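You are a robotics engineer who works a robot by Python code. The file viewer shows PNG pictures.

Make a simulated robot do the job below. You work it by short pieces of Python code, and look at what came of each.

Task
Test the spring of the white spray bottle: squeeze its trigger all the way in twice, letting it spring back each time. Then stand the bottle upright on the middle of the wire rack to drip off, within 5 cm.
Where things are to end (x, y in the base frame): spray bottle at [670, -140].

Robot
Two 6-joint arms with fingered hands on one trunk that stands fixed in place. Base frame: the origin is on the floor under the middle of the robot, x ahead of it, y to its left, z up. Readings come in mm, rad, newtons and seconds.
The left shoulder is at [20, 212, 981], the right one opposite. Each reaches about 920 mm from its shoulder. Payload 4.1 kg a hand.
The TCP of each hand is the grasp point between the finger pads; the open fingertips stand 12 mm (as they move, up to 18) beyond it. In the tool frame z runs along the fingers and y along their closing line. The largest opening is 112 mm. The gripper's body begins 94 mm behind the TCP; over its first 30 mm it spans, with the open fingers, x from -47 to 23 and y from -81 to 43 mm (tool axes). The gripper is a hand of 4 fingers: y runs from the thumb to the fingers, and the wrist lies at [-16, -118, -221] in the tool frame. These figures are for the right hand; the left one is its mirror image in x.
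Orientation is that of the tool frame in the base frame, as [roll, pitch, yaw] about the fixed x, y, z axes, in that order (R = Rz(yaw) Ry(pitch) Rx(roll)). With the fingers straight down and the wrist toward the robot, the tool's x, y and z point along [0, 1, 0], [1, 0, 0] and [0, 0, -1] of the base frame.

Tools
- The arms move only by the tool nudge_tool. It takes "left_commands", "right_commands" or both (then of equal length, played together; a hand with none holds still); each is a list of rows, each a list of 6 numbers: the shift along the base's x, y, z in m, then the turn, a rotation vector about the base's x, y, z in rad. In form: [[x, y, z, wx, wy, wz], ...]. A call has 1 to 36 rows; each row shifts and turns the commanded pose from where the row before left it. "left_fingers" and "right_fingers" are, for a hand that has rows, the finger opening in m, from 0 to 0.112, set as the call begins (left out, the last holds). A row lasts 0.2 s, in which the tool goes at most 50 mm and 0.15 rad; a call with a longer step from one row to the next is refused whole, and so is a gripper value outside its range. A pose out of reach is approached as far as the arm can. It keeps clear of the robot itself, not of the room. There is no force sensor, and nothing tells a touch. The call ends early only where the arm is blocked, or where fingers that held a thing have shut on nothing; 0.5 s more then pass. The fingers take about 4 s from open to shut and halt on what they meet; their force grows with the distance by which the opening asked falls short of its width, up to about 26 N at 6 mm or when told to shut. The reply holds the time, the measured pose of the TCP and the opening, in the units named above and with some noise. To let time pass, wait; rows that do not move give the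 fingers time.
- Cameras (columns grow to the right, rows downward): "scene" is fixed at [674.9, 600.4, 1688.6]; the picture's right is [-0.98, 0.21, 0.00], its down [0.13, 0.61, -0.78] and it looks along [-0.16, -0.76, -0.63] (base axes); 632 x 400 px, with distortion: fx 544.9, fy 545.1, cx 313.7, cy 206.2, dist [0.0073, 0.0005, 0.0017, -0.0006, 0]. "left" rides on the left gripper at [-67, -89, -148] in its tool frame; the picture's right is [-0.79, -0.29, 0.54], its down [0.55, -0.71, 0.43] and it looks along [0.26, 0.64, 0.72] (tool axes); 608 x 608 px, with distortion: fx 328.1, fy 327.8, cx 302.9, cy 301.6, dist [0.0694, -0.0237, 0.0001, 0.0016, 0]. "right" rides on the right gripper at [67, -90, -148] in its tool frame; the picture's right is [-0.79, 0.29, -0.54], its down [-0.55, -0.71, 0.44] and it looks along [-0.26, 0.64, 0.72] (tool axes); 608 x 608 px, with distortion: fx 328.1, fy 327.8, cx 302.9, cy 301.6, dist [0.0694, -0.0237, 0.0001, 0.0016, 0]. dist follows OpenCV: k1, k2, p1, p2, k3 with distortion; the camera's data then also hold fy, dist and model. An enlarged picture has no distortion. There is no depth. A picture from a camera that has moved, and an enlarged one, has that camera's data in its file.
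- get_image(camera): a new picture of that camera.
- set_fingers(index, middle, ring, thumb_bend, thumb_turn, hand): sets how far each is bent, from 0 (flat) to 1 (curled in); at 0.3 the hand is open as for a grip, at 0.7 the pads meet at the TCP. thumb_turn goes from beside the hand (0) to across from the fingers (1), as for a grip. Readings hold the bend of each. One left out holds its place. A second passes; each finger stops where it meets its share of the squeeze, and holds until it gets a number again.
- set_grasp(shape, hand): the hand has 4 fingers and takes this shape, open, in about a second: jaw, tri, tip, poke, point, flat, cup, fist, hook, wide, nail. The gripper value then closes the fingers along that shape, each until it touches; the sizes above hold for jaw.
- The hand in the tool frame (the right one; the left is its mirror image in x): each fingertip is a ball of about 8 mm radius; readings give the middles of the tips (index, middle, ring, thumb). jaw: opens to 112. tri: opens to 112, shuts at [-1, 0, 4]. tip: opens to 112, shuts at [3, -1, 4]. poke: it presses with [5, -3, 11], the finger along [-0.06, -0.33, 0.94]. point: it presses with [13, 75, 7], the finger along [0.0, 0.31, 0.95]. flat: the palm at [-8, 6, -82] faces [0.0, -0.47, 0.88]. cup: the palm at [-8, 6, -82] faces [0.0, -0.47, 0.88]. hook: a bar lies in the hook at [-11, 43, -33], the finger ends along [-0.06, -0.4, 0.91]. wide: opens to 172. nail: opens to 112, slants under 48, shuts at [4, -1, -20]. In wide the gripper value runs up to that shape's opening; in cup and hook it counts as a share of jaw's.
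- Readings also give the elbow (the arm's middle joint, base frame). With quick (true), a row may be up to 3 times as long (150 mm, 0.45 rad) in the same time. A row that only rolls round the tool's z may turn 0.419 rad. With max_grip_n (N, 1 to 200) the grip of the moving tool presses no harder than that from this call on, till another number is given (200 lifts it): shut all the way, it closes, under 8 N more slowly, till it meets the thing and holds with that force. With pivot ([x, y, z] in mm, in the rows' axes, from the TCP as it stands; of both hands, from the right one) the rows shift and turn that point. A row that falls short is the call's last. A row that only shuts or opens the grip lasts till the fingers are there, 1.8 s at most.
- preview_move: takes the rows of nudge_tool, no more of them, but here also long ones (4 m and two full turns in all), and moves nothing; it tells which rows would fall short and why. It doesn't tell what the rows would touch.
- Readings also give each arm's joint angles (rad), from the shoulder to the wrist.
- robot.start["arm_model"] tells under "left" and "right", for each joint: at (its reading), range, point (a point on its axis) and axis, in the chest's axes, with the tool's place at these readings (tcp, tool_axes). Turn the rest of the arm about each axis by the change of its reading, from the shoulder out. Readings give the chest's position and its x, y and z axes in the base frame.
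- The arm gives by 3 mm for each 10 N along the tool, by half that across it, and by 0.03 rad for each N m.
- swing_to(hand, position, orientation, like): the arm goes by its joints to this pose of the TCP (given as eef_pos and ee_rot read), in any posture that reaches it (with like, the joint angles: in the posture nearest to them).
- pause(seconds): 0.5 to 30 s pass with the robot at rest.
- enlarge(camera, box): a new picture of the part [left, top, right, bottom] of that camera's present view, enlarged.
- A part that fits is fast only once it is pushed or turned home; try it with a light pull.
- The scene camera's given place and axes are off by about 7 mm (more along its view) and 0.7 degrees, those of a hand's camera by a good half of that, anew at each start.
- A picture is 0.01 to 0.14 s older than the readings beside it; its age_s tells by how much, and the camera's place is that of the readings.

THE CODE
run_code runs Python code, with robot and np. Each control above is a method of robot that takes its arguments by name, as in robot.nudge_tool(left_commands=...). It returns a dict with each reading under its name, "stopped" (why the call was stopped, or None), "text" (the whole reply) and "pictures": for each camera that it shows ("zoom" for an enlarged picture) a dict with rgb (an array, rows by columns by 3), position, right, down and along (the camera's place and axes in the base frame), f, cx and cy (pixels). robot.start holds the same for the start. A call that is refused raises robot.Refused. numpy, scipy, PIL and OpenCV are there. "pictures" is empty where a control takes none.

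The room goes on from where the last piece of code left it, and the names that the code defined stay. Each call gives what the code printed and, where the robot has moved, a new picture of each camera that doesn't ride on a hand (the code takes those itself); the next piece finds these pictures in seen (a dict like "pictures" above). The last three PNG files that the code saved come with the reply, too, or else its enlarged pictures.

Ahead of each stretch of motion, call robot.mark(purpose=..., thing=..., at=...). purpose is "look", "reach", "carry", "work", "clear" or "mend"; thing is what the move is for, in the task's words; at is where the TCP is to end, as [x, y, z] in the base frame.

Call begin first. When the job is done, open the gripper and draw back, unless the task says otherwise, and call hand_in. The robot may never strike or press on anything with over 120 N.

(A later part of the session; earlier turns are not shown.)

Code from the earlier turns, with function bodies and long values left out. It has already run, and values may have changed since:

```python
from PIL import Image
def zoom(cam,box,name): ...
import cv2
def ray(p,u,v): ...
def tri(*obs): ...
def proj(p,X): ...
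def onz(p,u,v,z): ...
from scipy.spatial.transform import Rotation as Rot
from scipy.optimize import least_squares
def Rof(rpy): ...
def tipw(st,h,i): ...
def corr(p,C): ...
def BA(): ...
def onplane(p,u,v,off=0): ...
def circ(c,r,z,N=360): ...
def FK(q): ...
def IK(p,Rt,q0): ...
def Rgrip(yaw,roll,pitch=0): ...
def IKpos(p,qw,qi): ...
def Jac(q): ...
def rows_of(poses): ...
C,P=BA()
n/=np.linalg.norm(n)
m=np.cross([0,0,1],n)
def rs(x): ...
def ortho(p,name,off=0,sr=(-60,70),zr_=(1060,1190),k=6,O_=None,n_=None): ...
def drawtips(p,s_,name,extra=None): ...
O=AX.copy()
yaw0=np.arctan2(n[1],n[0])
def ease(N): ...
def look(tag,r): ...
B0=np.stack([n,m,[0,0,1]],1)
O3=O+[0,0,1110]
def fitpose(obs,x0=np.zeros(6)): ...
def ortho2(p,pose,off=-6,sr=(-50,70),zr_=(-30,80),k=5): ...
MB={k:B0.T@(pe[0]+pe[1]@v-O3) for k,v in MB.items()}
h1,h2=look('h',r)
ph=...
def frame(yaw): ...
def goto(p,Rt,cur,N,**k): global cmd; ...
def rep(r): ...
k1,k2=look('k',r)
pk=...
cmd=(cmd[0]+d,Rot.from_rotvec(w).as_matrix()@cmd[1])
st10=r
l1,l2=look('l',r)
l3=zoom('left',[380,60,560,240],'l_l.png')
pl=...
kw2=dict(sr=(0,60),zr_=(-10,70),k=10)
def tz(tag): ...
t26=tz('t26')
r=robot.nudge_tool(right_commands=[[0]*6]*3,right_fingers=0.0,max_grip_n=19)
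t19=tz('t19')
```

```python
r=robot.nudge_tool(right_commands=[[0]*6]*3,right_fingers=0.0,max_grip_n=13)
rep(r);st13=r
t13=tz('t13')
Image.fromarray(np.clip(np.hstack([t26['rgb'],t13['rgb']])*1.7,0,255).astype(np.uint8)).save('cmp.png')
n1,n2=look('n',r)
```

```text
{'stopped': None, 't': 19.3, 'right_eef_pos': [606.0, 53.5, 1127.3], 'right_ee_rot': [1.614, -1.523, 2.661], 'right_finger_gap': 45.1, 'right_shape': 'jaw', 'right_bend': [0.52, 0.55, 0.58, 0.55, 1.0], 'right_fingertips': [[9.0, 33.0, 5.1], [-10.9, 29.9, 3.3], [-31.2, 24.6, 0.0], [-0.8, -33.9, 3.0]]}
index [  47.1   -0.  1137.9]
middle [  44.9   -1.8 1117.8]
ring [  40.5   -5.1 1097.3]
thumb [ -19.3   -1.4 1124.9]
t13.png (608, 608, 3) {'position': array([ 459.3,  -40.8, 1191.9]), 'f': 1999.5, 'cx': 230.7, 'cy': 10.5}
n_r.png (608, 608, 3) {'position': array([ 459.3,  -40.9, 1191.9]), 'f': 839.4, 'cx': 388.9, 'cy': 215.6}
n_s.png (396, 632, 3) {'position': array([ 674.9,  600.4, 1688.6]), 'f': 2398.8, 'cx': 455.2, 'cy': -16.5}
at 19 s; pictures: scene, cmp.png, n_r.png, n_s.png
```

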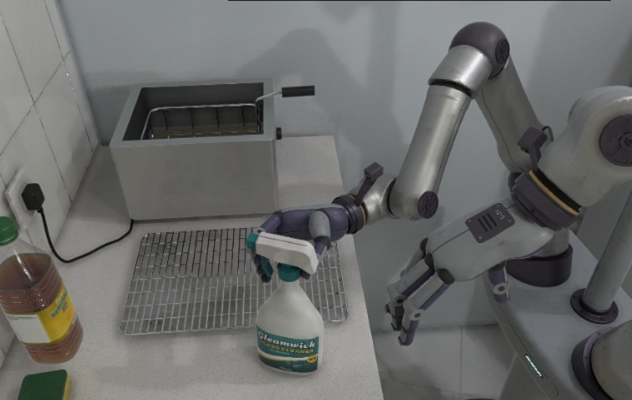

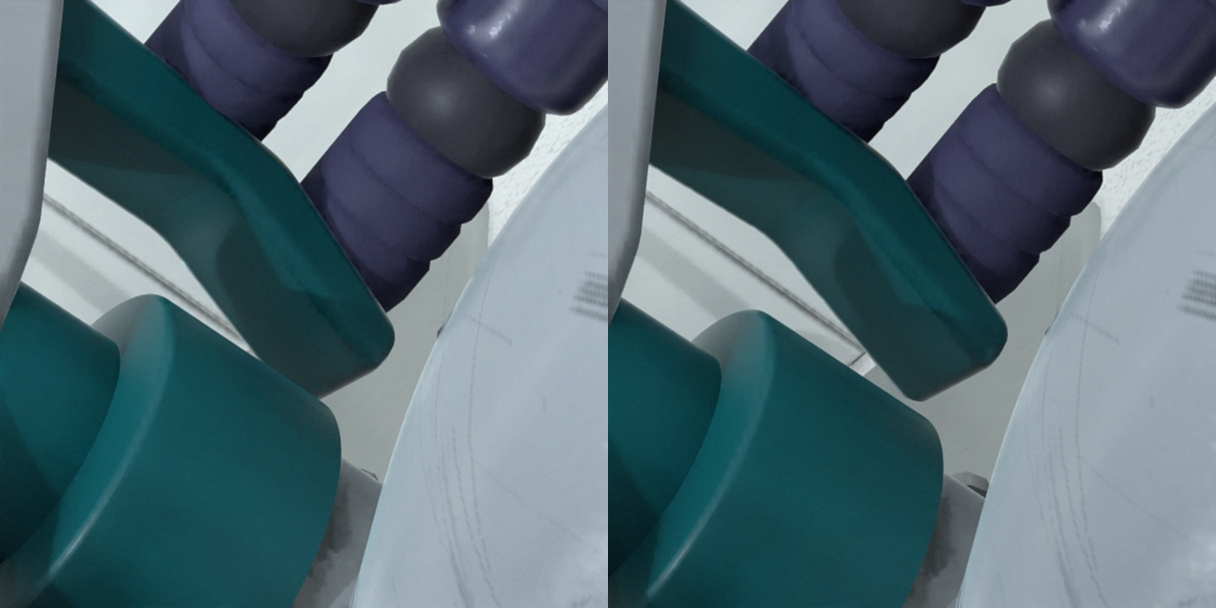

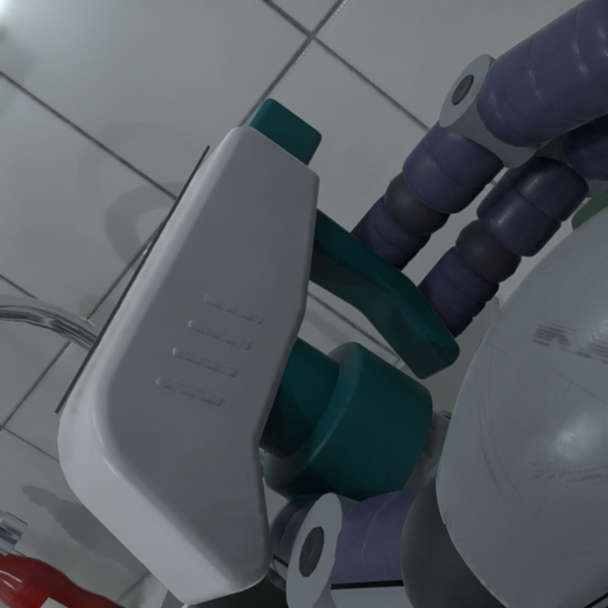

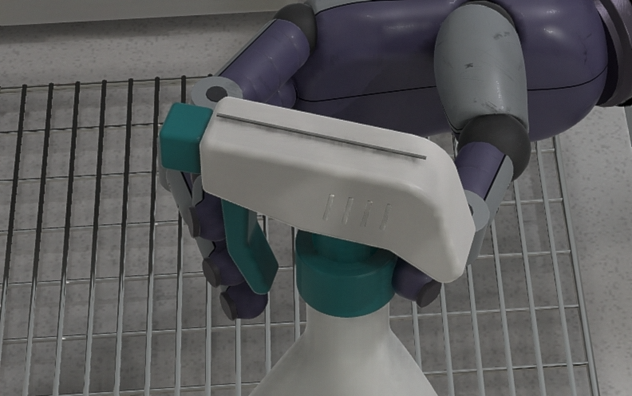

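```python
r=robot.nudge_tool(right_commands=[[0]*6]*3,right_fingers=0.0,max_grip_n=16)
rep(r);st14=r
t16=tz('t16')
def shift(a,b,box):
    x0,y0,x1,y1=box;A=cv2.cvtColor(a['rgb'],cv2.COLOR_RGB2LAB).astype(np.float32);Bm=cv2.cvtColor(b['rgb'],cv2.COLOR_RGB2LAB).astype(np.float32)
    def teal(im):
        im=im.astype(np.float32)+2;return cv2.GaussianBlur(((im[...,1]/im[...,0])>1.18).astype(np.float32),(0,0),2)
    A=teal(a['rgb']);Bm=teal(b['rgb'])
    R_=cv2.matchTemplate(Bm[max(0,y0-50):y1+50,max(0,x0-50):x1+50],A[y0:y1,x0:x1],cv2.TM_SQDIFF);loc=cv2.minMaxLoc(R_)[2]
    return np.array([loc[0]+max(0,x0-50)-x0,loc[1]+max(0,y0-50)-y0])
def rel(t): 
    a=shift(t26,t,(360,305,410,380));b=shift(t26,t,(310,415,360,500));c=shift(t26,t,(125,280,190,320));return a,b,c,a-c
for t in(t19,t13,t16): print(rel(t))
Image.fromarray(np.clip(np.hstack([t26['rgb'],t16['rgb']])*1.7,0,255).astype(np.uint8)).save('cmp.png')
```

```text
{'stopped': None, 't': 20.1, 'right_eef_pos': [606.0, 53.5, 1127.1], 'right_ee_rot': [1.614, -1.523, 2.661], 'right_finger_gap': 45.1, 'right_shape': 'jaw', 'right_bend': [0.52, 0.56, 0.58, 0.55, 1.0], 'right_fingertips': [[9.0, 33.0, 5.1], [-11.0, 27.7, 4.2], [-31.2, 24.6, 0.0], [0.7, -32.7, 3.9]]}
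index [  47.1   -0.  1137.7]
middle [  42.7   -0.9 1117.4]
ring [  40.5   -5.1 1097.1]
thumb [ -18.2   -0.5 1126.2]
t16.png (608, 608, 3) {'position': array([ 459.2,  -40.8, 1191.7]), 'f': 1999.5, 'cx': 230.7, 'cy': 10.5}
(array([-1,  2]), array([-2,  1]), array([-1,  2]), array([0, 0]))
(array([ 5, -3]), array([-6, 15]), array([-6, 16]), array([ 11, -19]))
(array([2, 0]), array([-6, 13]), array([-7, 12]), array([  9, -12]))
at 20 s; pictures: scene, t16.png, cmp.png
```

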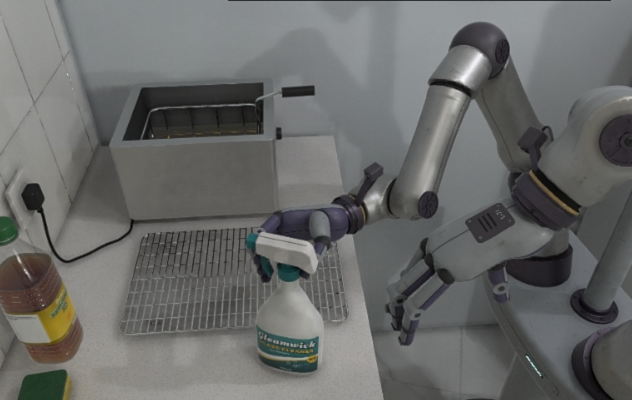

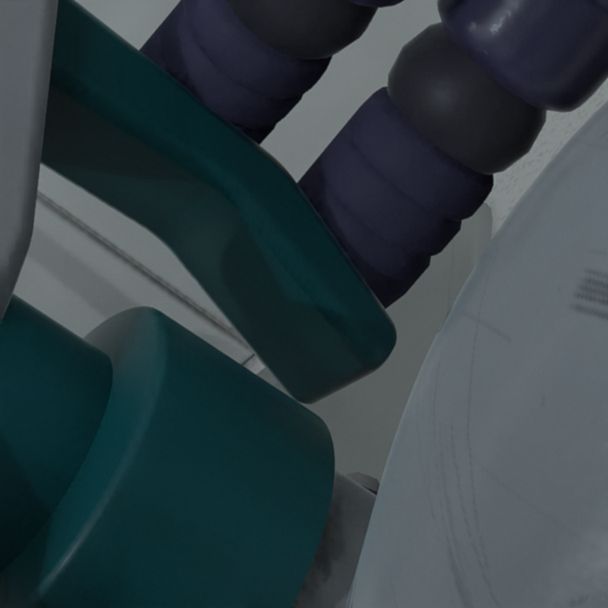

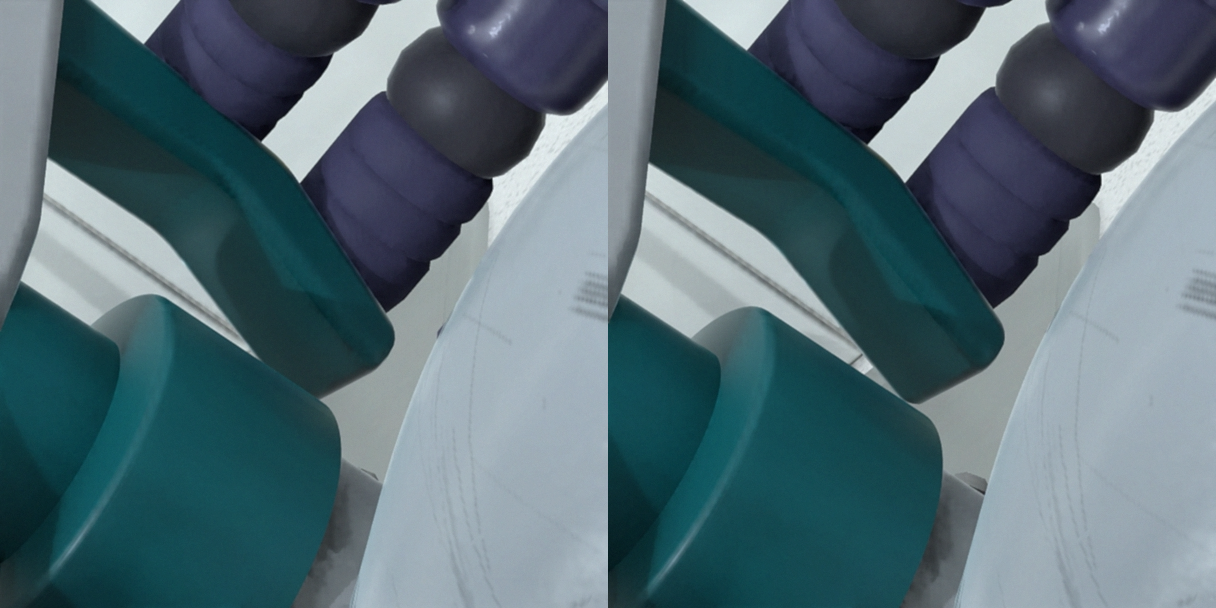

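```python
T={}
for F in(19,22,200):
    r=robot.nudge_tool(right_commands=[[0]*6]*3,right_fingers=0.0,max_grip_n=F)
    T[F]=tz('tF');print(F,r['t'],r['stopped'],r['right_finger_gap'],r['right_fingertips'],rel(T[F]))
st15=r
Image.fromarray(np.clip(np.hstack([t26['rgb'],T[200]['rgb']])*1.7,0,255).astype(np.uint8)).save('cmp.png')
n1,n2=look('n',r)
```

```text
tF.png (608, 608, 3) {'position': array([ 459.2,  -40.7, 1191.6]), 'f': 1999.5, 'cx': 230.7, 'cy': 10.5}
19 20.8 None 44.2 [[9.0, 33.0, 5.1], [-11.0, 27.7, 4.2], [-31.2, 24.6, 0.0], [-0.2, -32.3, 3.5]] (array([-3,  5]), array([-5,  5]), array([-5,  6]), array([ 2, -1]))
tF.png (608, 608, 3) {'position': array([ 459.2,  -40.7, 1191.6]), 'f': 1999.5, 'cx': 230.7, 'cy': 10.5}
22 21.5 None 43.4 [[9.0, 33.0, 5.1], [-11.2, 26.9, 4.5], [-31.2, 24.6, 0.0], [0.2, -31.7, 3.7]] (array([-3,  3]), array([-5,  3]), array([-4,  4]), array([ 1, -1]))
tF.png (608, 608, 3) {'position': array([ 459.3,  -40.7, 1191.6]), 'f': 1999.5, 'cx': 230.7, 'cy': 10.5}
200 22.2 None 42.4 [[9.0, 33.0, 5.1], [-11.2, 26.9, 4.5], [-31.2, 24.6, 0.0], [0.2, -31.7, 3.7]] (array([-3,  2]), array([-4,  2]), array([-4,  2]), array([1, 0]))
n_r.png (608, 608, 3) {'position': array([ 459.3,  -40.7, 1191.6]), 'f': 839.8, 'cx': 389.0, 'cy': 218.1}
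n_s.png (396, 632, 3) {'position': array([ 674.9,  600.4, 1688.6]), 'f': 2398.8, 'cx': 455.2, 'cy': -21.0}
at 22 s; pictures: scene, cmp.png, n_r.png, n_s.png
```

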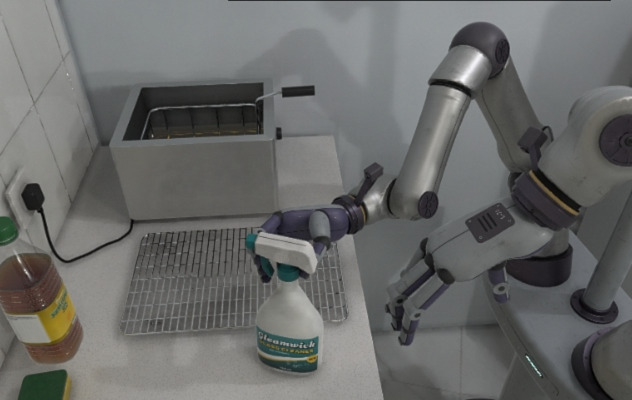

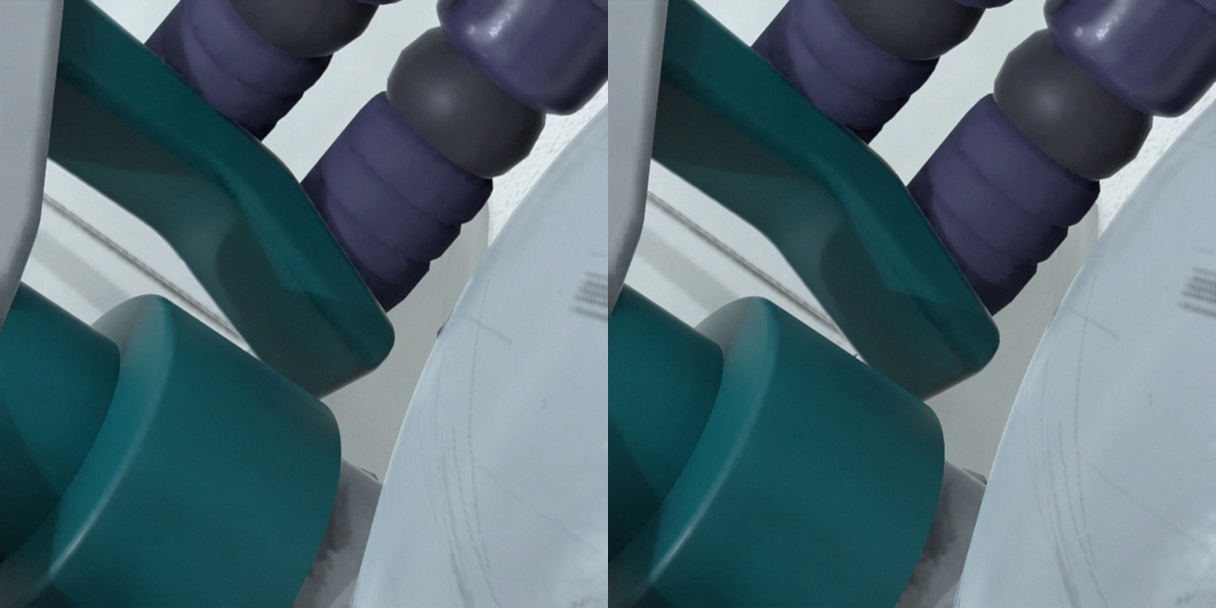

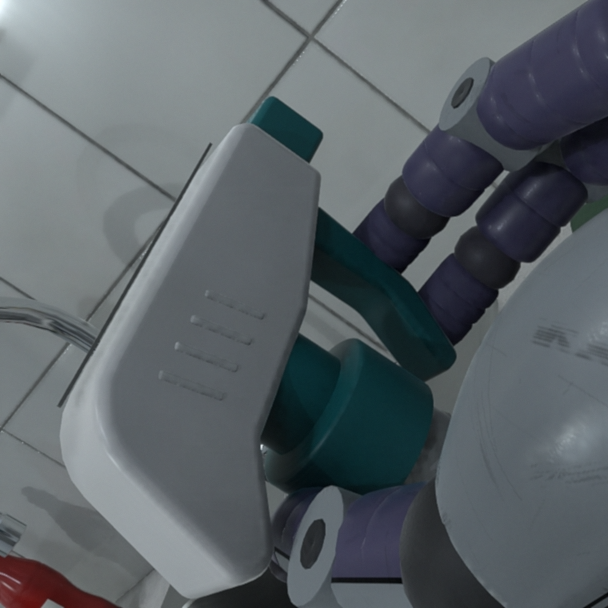

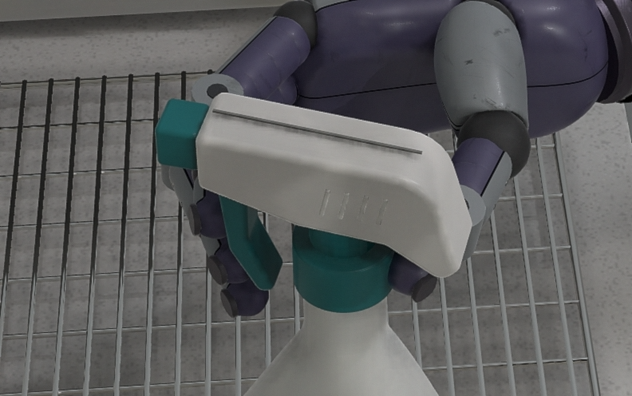

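```python
robot.mark(purpose='work',thing='trigger of the white spray bottle',at=[float(v) for v in st15['right_eef_pos']])
r=robot.nudge_tool(right_commands=[[0]*6]*2,right_fingers=0.070)
rep(r);st16=r
o1,o2=look('o',r)
o3=zoom('left',[380,60,560,240],'o_l.png');o3['cam']=1
```

```text
{'stopped': None, 't': 23.9, 'right_eef_pos': [606.8, 54.2, 1129.1], 'right_ee_rot': [1.563, -1.516, 2.714], 'right_finger_gap': 72.2, 'right_shape': 'jaw', 'right_bend': [0.44, 0.44, 0.45, 0.44, 0.99], 'right_fingertips': [[9.9, 43.8, 4.2], [-10.8, 43.9, 3.8], [-32.0, 42.8, -0.3], [0.0, -43.7, 3.2]]}
index [  58.2   -0.  1141.4]
middle [  59.4   -0.4 1120.7]
ring [  59.4   -4.5 1099.5]
thumb [ -28.7   -0.2 1126.7]
o_r.png (608, 608, 3) {'position': array([ 461.1,  -40.5, 1191.1]), 'f': 839.8, 'cx': 399.0, 'cy': 218.1}
o_s.png (396, 632, 3) {'position': array([ 674.9,  600.4, 1688.6]), 'f': 2398.8, 'cx': 455.2, 'cy': -16.5}
o_l.png (608, 608, 3) {'position': array([ 350.7,  161.5, 1348.3]), 'f': 1141.7, 'cx': -256.9, 'cy': 815.2}
at 24 s; pictures: scene, o_r.png, o_s.png, o_l.png
```

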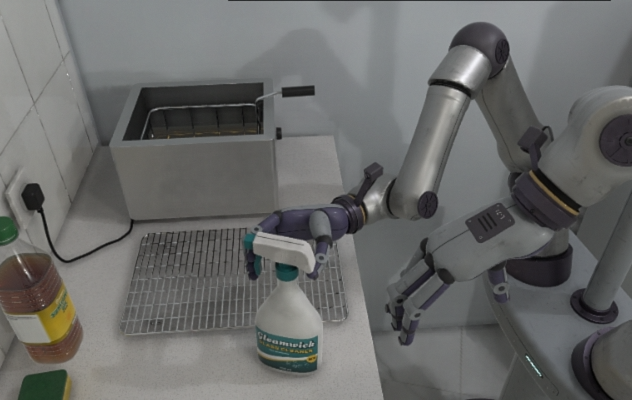

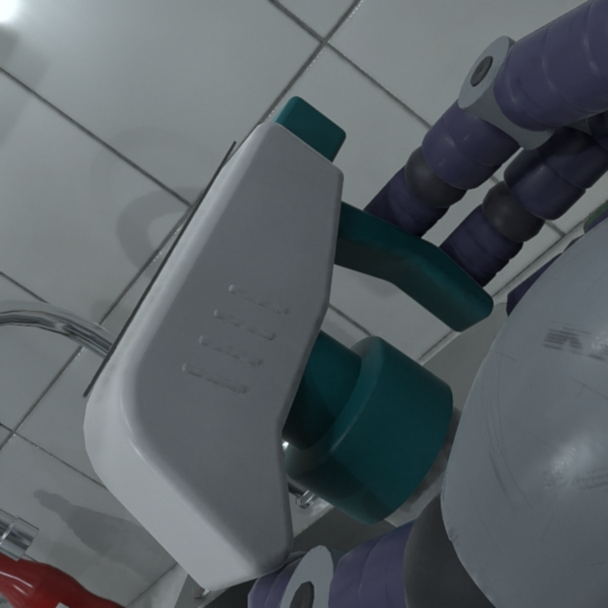

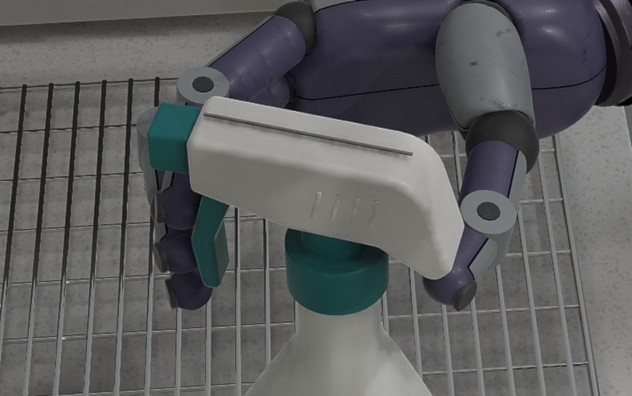

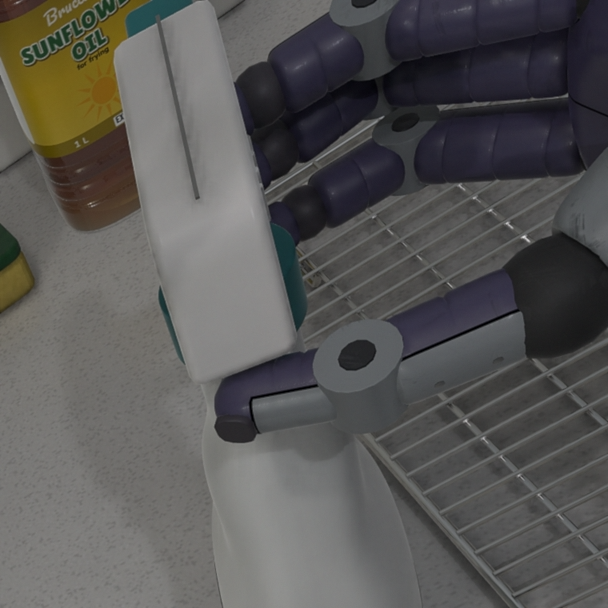

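```python
po=fitpose([('seamr',o2,413,154),('seamf',o2,204,115),('seamr',o3,198,198),('seamf',o3,157,17),('rib1t',o1,185,368),('rib1b',o1,247,390),('rib4t',o1,231,288),('rib4b',o1,288,312),('seamr',o1,84,397),('seamf',o1,234,142)])
Image.fromarray(np.hstack([cv2.addWeighted(ortho2(k1,pk,**kw2),.5,ortho2(o1,po,**kw2),.5,0),cv2.addWeighted(ortho2(k2,pk,6,**kw2),.5,ortho2(o2,po,6,**kw2),.5,0)])).save('o2.png')
for i in range(4): print((po[1].T@(tipw(st16,'right',i)-po[0])).round(1))
```

```text
shift [21.1 -3.8  0.7] rot deg [-2.2 -0.8  5.4] res 2.8
[50.6  1.9 30.2]
[51.5  2.3  9.5]
[ 51.3  -0.9 -11.9]
[-36.4   2.5  16.6]
at 24 s; pictures: o2.png
```

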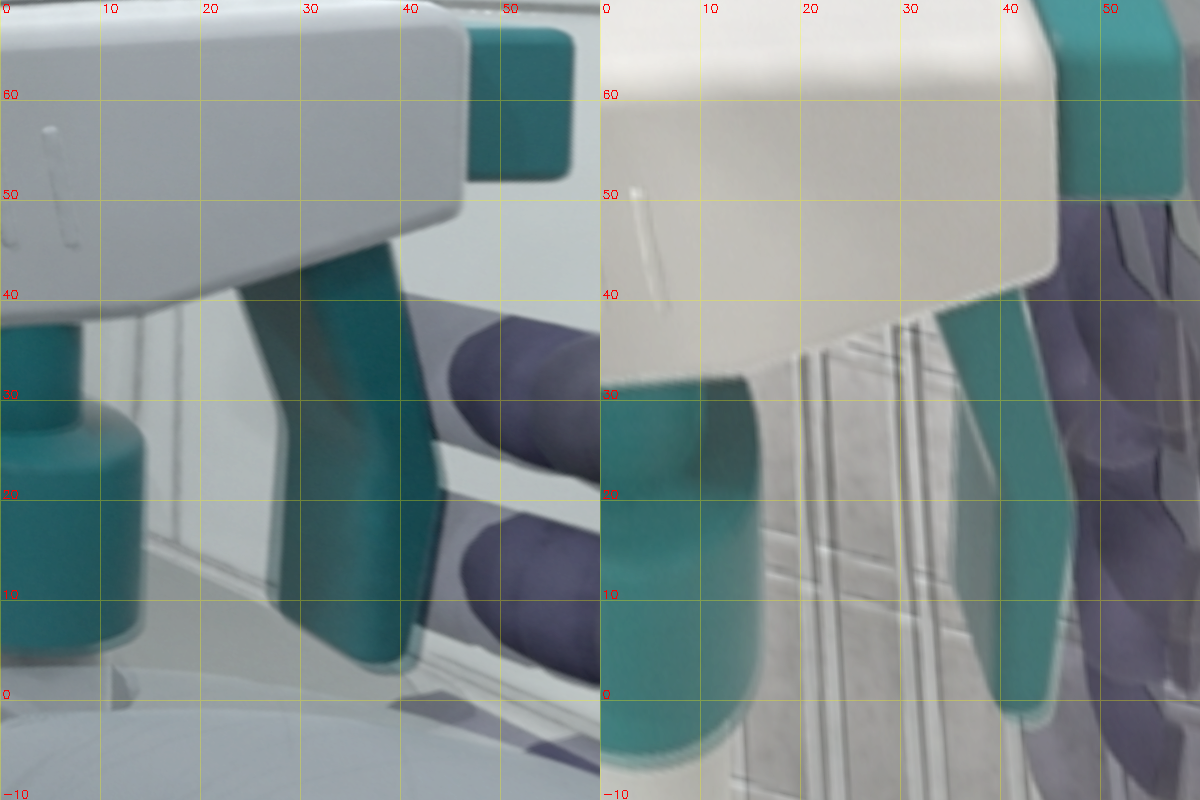

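```python
d=np.array([0,0,-1.5])
robot.mark(purpose='work',thing='trigger of the white spray bottle',at=[float(v) for v in np.array(st16['right_eef_pos'])+d])
r=robot.nudge_tool(right_commands=[[0,0,-0.0015,0,0,0]]+[[0]*6]*7,right_fingers=0.02);cmd=(cmd[0]+d,cmd[1])
rep(r);st17=r
t2=tz('t2');print(rel(t2))
Image.fromarray(np.clip(np.hstack([t26['rgb'],t2['rgb']])*1.7,0,255).astype(np.uint8)).save('cmp.png')
p1,p2=look('p',r)
```

```text
{'stopped': None, 't': 25.7, 'right_eef_pos': [606.6, 54.8, 1126.5], 'right_ee_rot': [1.658, -1.528, 2.618], 'right_finger_gap': 48.8, 'right_shape': 'jaw', 'right_bend': [0.46, 0.51, 0.51, 0.57, 1.0], 'right_fingertips': [[10.4, 40.8, 3.9], [-11.2, 35.7, 3.5], [-30.7, 33.0, 1.1], [1.1, -24.5, 1.6]]}
index [  54.9    0.2 1138.6]
middle [  50.7   -0.2 1116.8]
ring [  48.8   -2.7 1097.2]
thumb [ -10.    -1.5 1126.5]
t2.png (608, 608, 3) {'position': array([ 459.7,  -41.3, 1190. ]), 'f': 1999.5, 'cx': 230.7, 'cy': 10.5}
(array([-19,  50]), array([ 25, -50]), array([-31, -50]), array([ 12, 100]))
p_r.png (608, 608, 3) {'position': array([ 459.7,  -41.3, 1190. ]), 'f': 839.4, 'cx': 396.4, 'cy': 220.5}
p_s.png (396, 632, 3) {'position': array([ 674.9,  600.4, 1688.6]), 'f': 2398.8, 'cx': 455.2, 'cy': -21.0}
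at 26 s; pictures: scene, cmp.png, p_r.png, p_s.png
```

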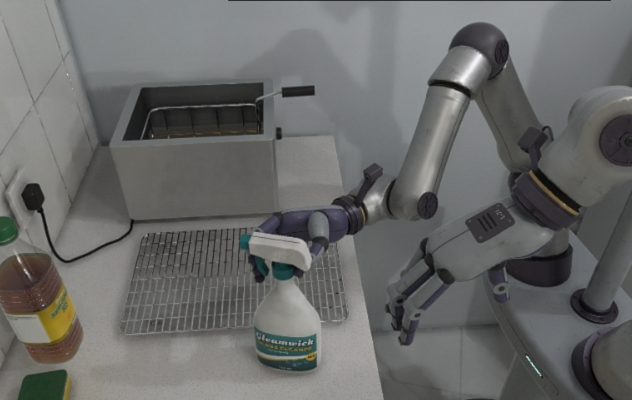

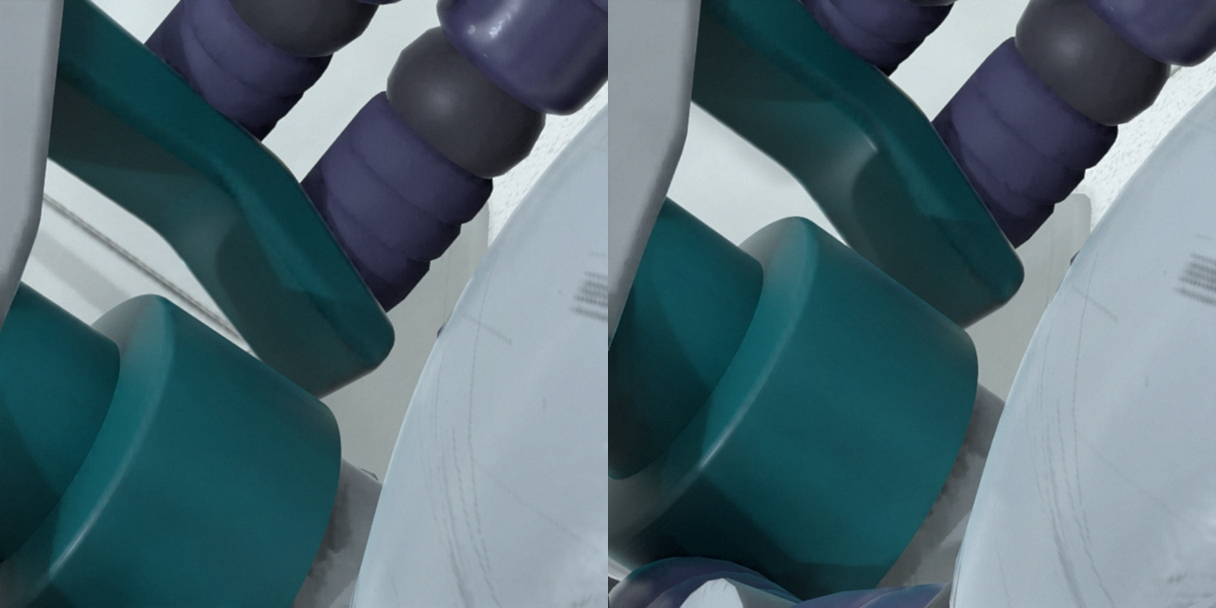

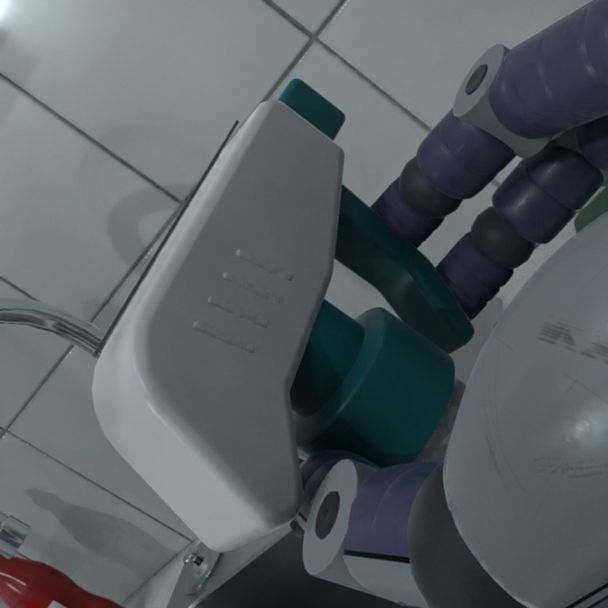

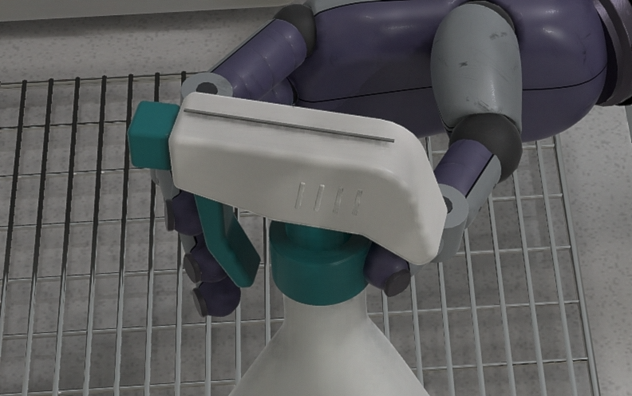

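```python
p3=zoom('left',[370,45,550,225],'p_l.png');p3['cam']=1
pp_=fitpose([('seamr',p2,394,141),('seamf',p2,184,111),('rib1t',p1,195,325),('rib1b',p1,255,350),('rib4t',p1,238,252),('rib4b',p1,292,278),('seamr',p1,96,355),('seamf',p1,236,121)])
pl2=fitpose([('seamr',l2,420,151),('seamf',l2,211,112),('rib1t',l1,166,378),('rib1b',l1,229,400),('rib4t',l1,213,298),('rib4b',l1,269,321),('seamr',l1,65,408),('seamf',l1,214,149)])
Image.fromarray(np.hstack([cv2.addWeighted(ortho2(l1,pl2,**kw2),.5,ortho2(p1,pp_,**kw2),.5,0),cv2.addWeighted(ortho2(l2,pl2,6,**kw2),.5,ortho2(p2,pp_,6,**kw2),.5,0)])).save('o2.png')
```

```text
p_l.png (608, 608, 3) {'position': array([ 350.8,  161.5, 1348.2]), 'f': 1144.7, 'cx': -224.9, 'cy': 866.5}
shift [26.4 -2.9  0.8] rot deg [-1.2 -0.   8.1] res 1.6
shift [18.4 -0.5  0.5] rot deg [ 0.  -1.   6.5] res 2.0
at 26 s; pictures: p_l.png, o2.png
```

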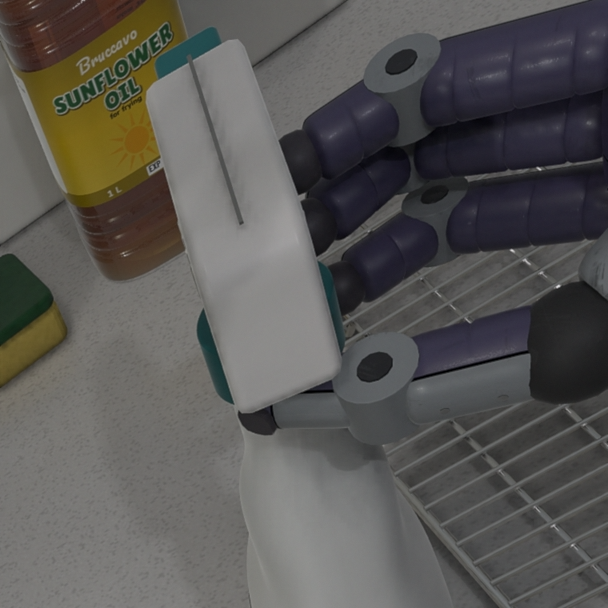

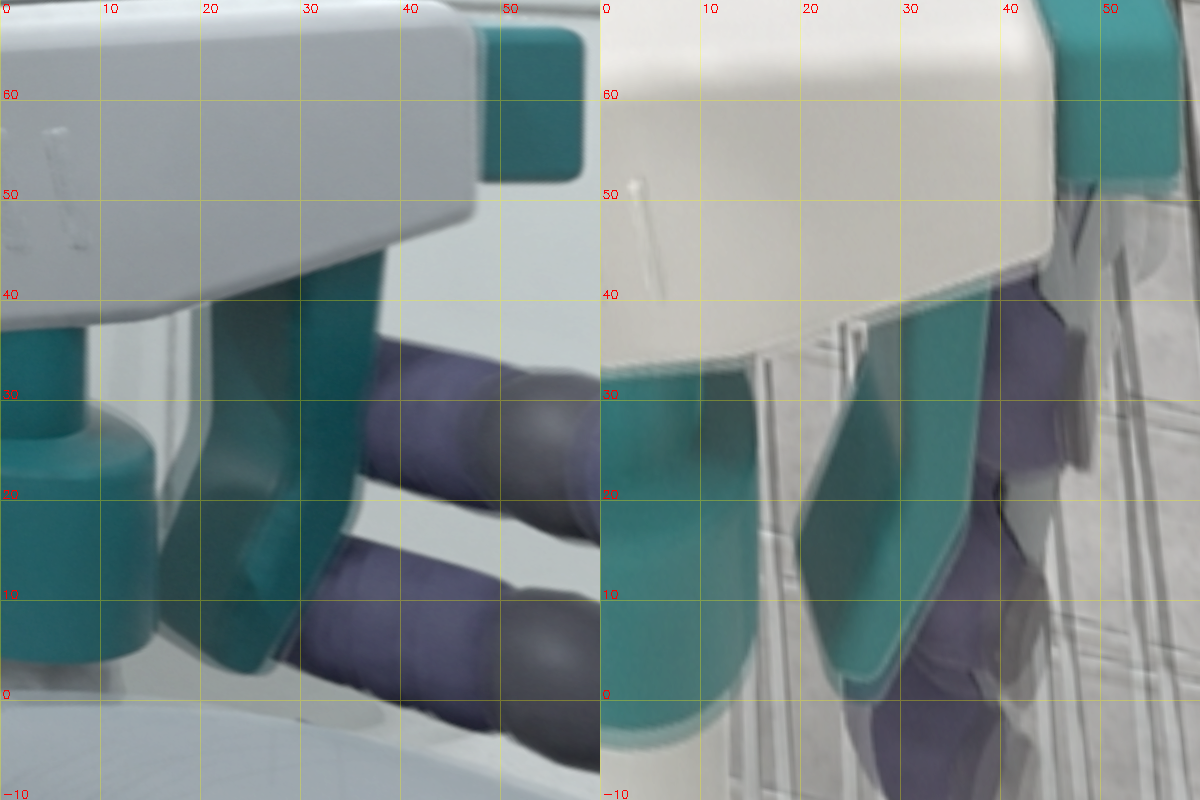

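```python
r=robot.nudge_tool(right_commands=[[0]*6]*3,right_fingers=0.104)
rep(r);st18=r
q1,q2=look('q',r)
q3=zoom('left',[370,45,550,225],'q_l.png');q3['cam']=1
```

```text
{'stopped': None, 't': 28.1, 'right_eef_pos': [606.3, 54.8, 1127.0], 'right_ee_rot': [1.596, -1.516, 2.677], 'right_finger_gap': 104.6, 'right_shape': 'jaw', 'right_bend': [0.32, 0.33, 0.33, 0.33, 0.97], 'right_fingertips': [[11.1, 59.2, 4.9], [-11.3, 60.6, 4.1], [-34.2, 57.6, 0.8], [-0.1, -60.9, 2.5]]}
index [  72.8    0.7 1141.3]
middle [  75.4   -0.2 1119. ]
ring [  73.6   -3.5 1096. ]
thumb [ -46.5   -0.2 1123.6]
q_r.png (608, 608, 3) {'position': array([ 460. ,  -41. , 1189.8]), 'f': 839.8, 'cx': 396.5, 'cy': 215.7}
q_s.png (396, 632, 3) {'position': array([ 674.9,  600.4, 1688.6]), 'f': 2398.8, 'cx': 455.2, 'cy': -21.0}
q_l.png (608, 608, 3) {'position': array([ 350.7,  161.5, 1348.3]), 'f': 1144.7, 'cx': -224.9, 'cy': 866.5}
at 28 s; pictures: scene, q_r.png, q_s.png, q_l.png
```

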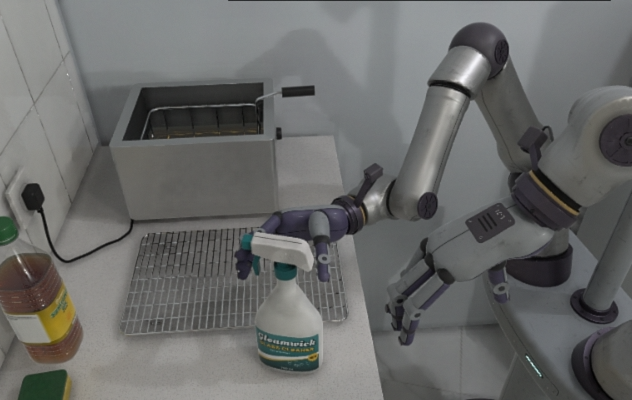

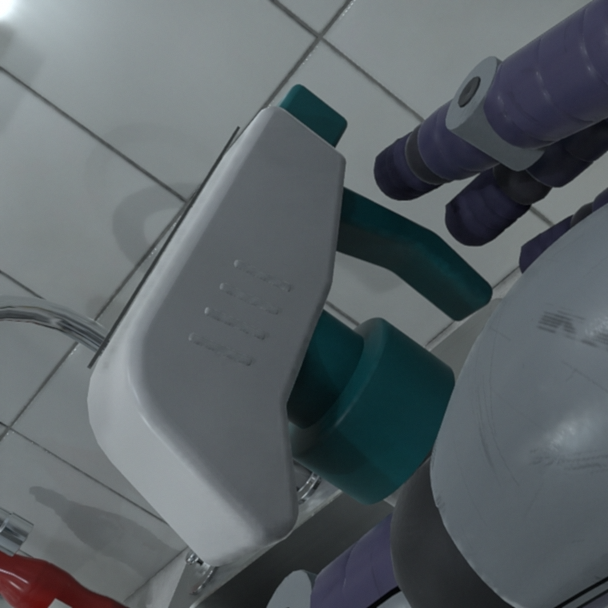

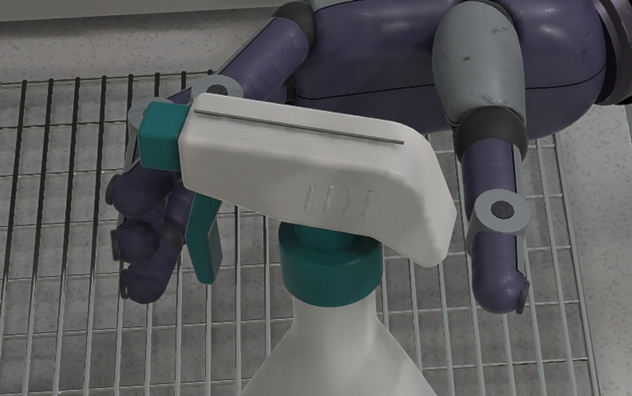

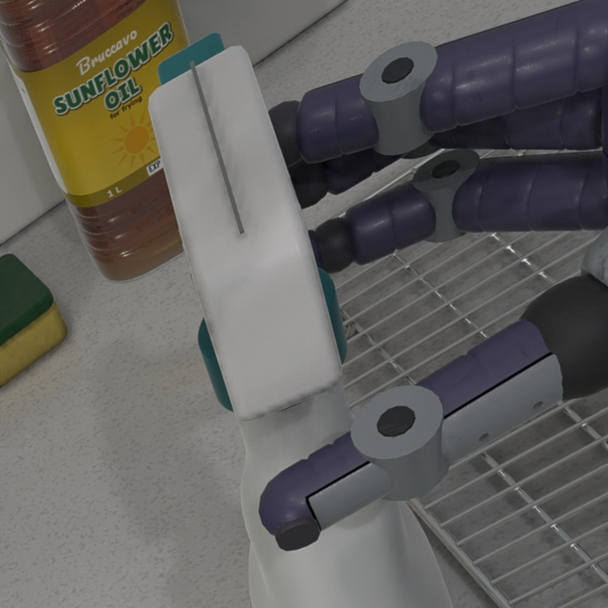

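```python
def fitup(obs):
    def f(x):
        Rb=B0@Rot.from_rotvec([0,0,x[2]]).as_matrix();ob=O3+B0@[x[0],x[1],0]
        return np.concatenate([proj(corr(p,C),ob+Rb@MB[k])[0]-[u,v] for k,p,u,v in obs])
    s=least_squares(f,np.zeros(3),x_scale=[1,1,.01]);print(s.x[:2].round(1),np.degrees(s.x[2]).round(1),np.abs(s.fun).max().round(1));return s.x
ob=[('seamr',q2,404,143),('seamf',q2,194,111),('seamr',q3,242,233),('seamf',q3,193,62),('rib1t',q1,192,337),('rib1b',q1,253,362),('rib4t',q1,236,263),('rib4b',q1,291,288),('seamr',q1,91,367),('seamf',q1,238,127)]
fitup(ob[:4]);fitup(ob[4:]);x=fitup(ob)
Ab=O+x[0]*n+x[1]*m;yb=yaw0+x[2];nb,mb=frame(yb)
pc=Ab+5*nb-5.0*mb+[0,0,1105]
Rcg=Rgrip(yb-np.radians(4),np.radians(8))
robot.mark(purpose='reach',thing='white spray bottle',at=[float(v) for v in pc])
r=goto(pc,Rcg,st18['right_eef_pos'],3)
print(pc);rep(r);st19=r
u1,u2=look('u',r)
```

```text
[23.4 -2.7] 6.9 1.9
[25.5  1.4] 6.8 5.1
[23.6 -2.4] 7.2 5.1
[ 606.34158147   51.00968025 1105.        ]
{'stopped': None, 't': 29.2, 'right_eef_pos': [606.5, 50.8, 1103.8], 'right_ee_rot': [1.579, -1.428, 2.674], 'right_finger_gap': 104.6, 'right_shape': 'jaw', 'right_bend': [0.32, 0.33, 0.33, 0.33, 0.97], 'right_fingertips': [[11.1, 59.2, 4.9], [-11.3, 60.6, 4.1], [-34.2, 57.6, 0.8], [-0.1, -60.9, 2.5]]}
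index [  62.4   -4.1 1123.2]
middle [  67.    -5.3 1101.2]
ring [  67.    -8.6 1078.1]
thumb [ -54.7    1.5 1095. ]
u_r.png (608, 608, 3) {'position': array([ 452.7,  -38.7, 1158.3]), 'f': 839.4, 'cx': 393.9, 'cy': 220.5}
u_s.png (396, 632, 3) {'position': array([ 674.9,  600.4, 1688.6]), 'f': 2398.8, 'cx': 455.2, 'cy': -64.9}
at 29 s; pictures: scene, u_r.png, u_s.png
```

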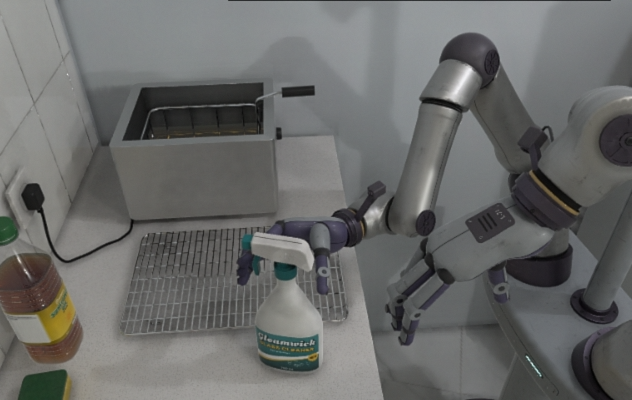

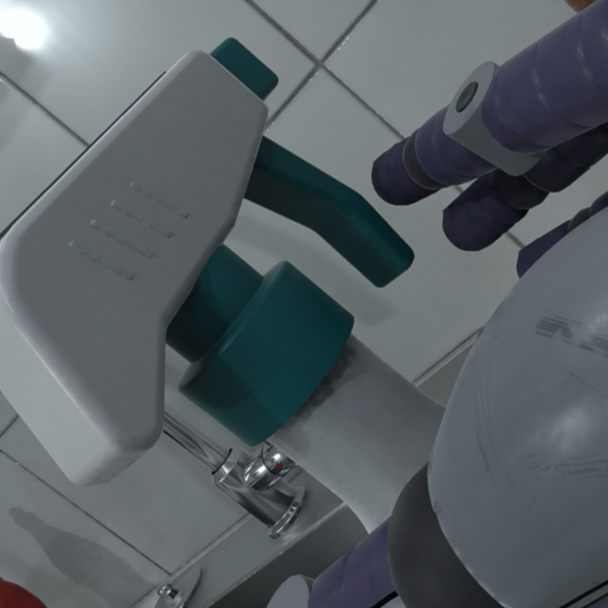

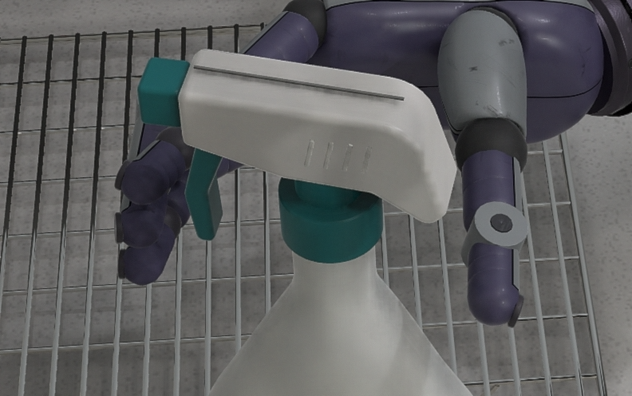

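```python
r=robot.set_fingers(index=0.28,middle=0.75,ring=0.57,thumb_bend=0.66,thumb_turn=1.0,hand='right')
rep(r);st20=r
v1,v2=look('v',r)
v3=zoom('left',[370,45,550,225],'v_l.png');v3['cam']=1
```

```text
{'stopped': None, 't': 30.5, 'right_eef_pos': [606.0, 51.1, 1104.3], 'right_ee_rot': [1.579, -1.428, 2.674], 'right_finger_gap': 67.0, 'right_shape': 'fingers', 'right_bend': [0.29, 0.57, 0.56, 0.66, 1.0], 'right_fingertips': [[11.8, 65.7, 3.1], [-11.5, 24.7, 4.8], [-31.4, 27.7, -0.5], [-1.5, -15.8, 3.7]]}
index [  68.1   -6.3 1125.3]
middle [  31.    -2.1 1096.4]
ring [  36.4   -7.8 1077.2]
thumb [ -10.5   -0.3 1100.6]
v_r.png (608, 608, 3) {'position': array([ 453.6,  -38.1, 1157.8]), 'f': 839.8, 'cx': 396.5, 'cy': 218.1}
v_s.png (396, 632, 3) {'position': array([ 674.9,  600.4, 1688.6]), 'f': 2398.8, 'cx': 455.2, 'cy': -64.9}
v_l.png (608, 608, 3) {'position': array([ 350.8,  161.5, 1348.2]), 'f': 1144.7, 'cx': -224.9, 'cy': 866.5}
at 31 s; pictures: scene, v_r.png, v_s.png, v_l.png
```

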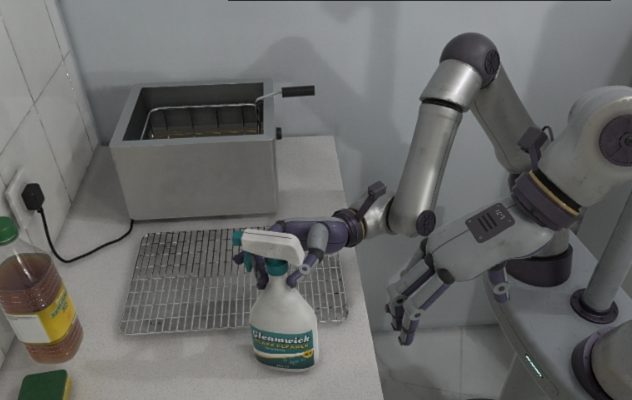

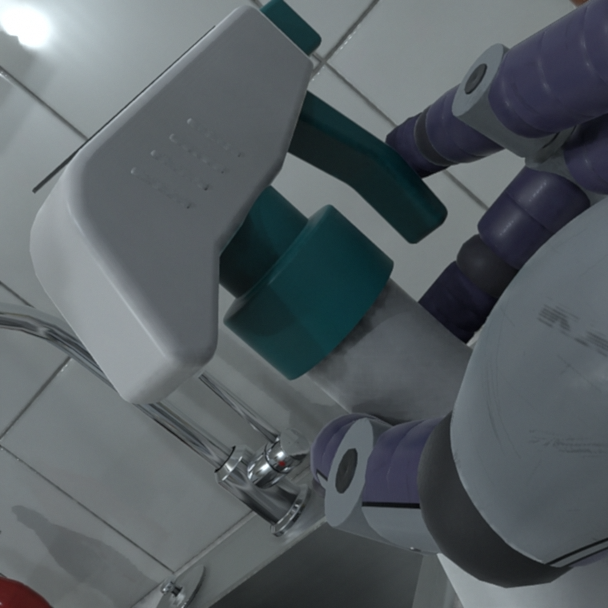

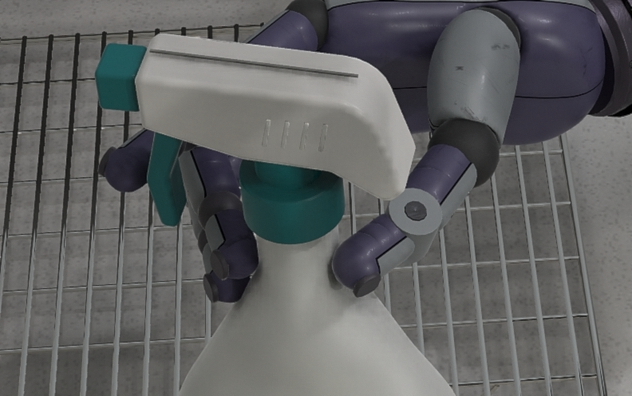

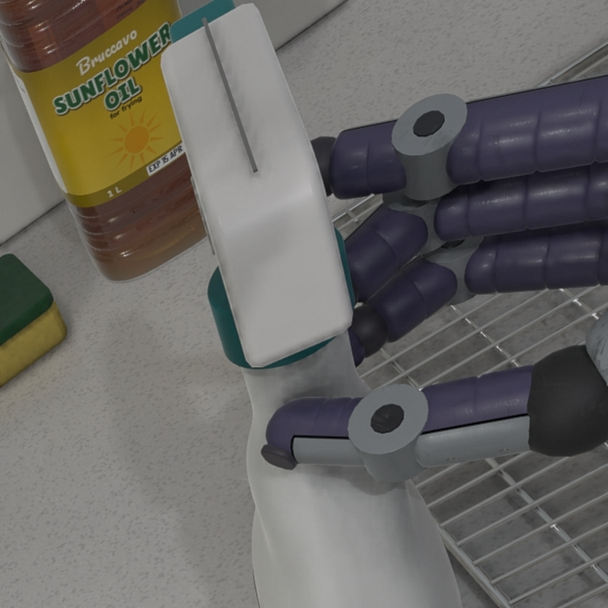

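```python
pv=fitpose([('seamr',v2,358,75),('seamf',v2,149,51),('seamr',v3,256,172),('seamf',v3,204,18),('rib1t',v1,134,171),('rib1b',v1,191,206),('rib4t',v1,190,120),('rib4b',v1,241,155),('seamr',v1,35,191),('seamf',v1,216,22)])
for i in range(4): print((pv[1].T@(tipw(st20,'right',i)-pv[0])).round(1))
Image.fromarray(np.hstack([cv2.addWeighted(ortho2(h1,ph,**kw2),.5,ortho2(v1,pv,**kw2),.5,0),cv2.addWeighted(ortho2(h2,ph,6,**kw2),.5,ortho2(v2,pv,6,**kw2),.5,0)])).save('o2.png')
w1=zoom('scene',[220,290,380,390],'w1.png');w1['cam']=0
w2=zoom('left',[430,190,608,368],'w2.png');w2['cam']=1
```

```text
shift [36.8 -4.9  1.4] rot deg [1.1 1.8 7.5] res 2.4
[54.8 -2.1 15.6]
[ 18.7   1.6 -14.5]
[ 24.6  -4.5 -33.4]
[-22.9   3.7 -11.6]
w1.png (396, 632, 3) {'position': array([ 674.9,  600.4, 1688.6]), 'f': 2154.4, 'cx': 369.8, 'cy': -330.0}
w2.png (608, 608, 3) {'position': array([ 350.8,  161.5, 1348.2]), 'f': 1137.7, 'cx': -416.7, 'cy': 380.6}
at 31 s; pictures: o2.png, w1.png, w2.png
```

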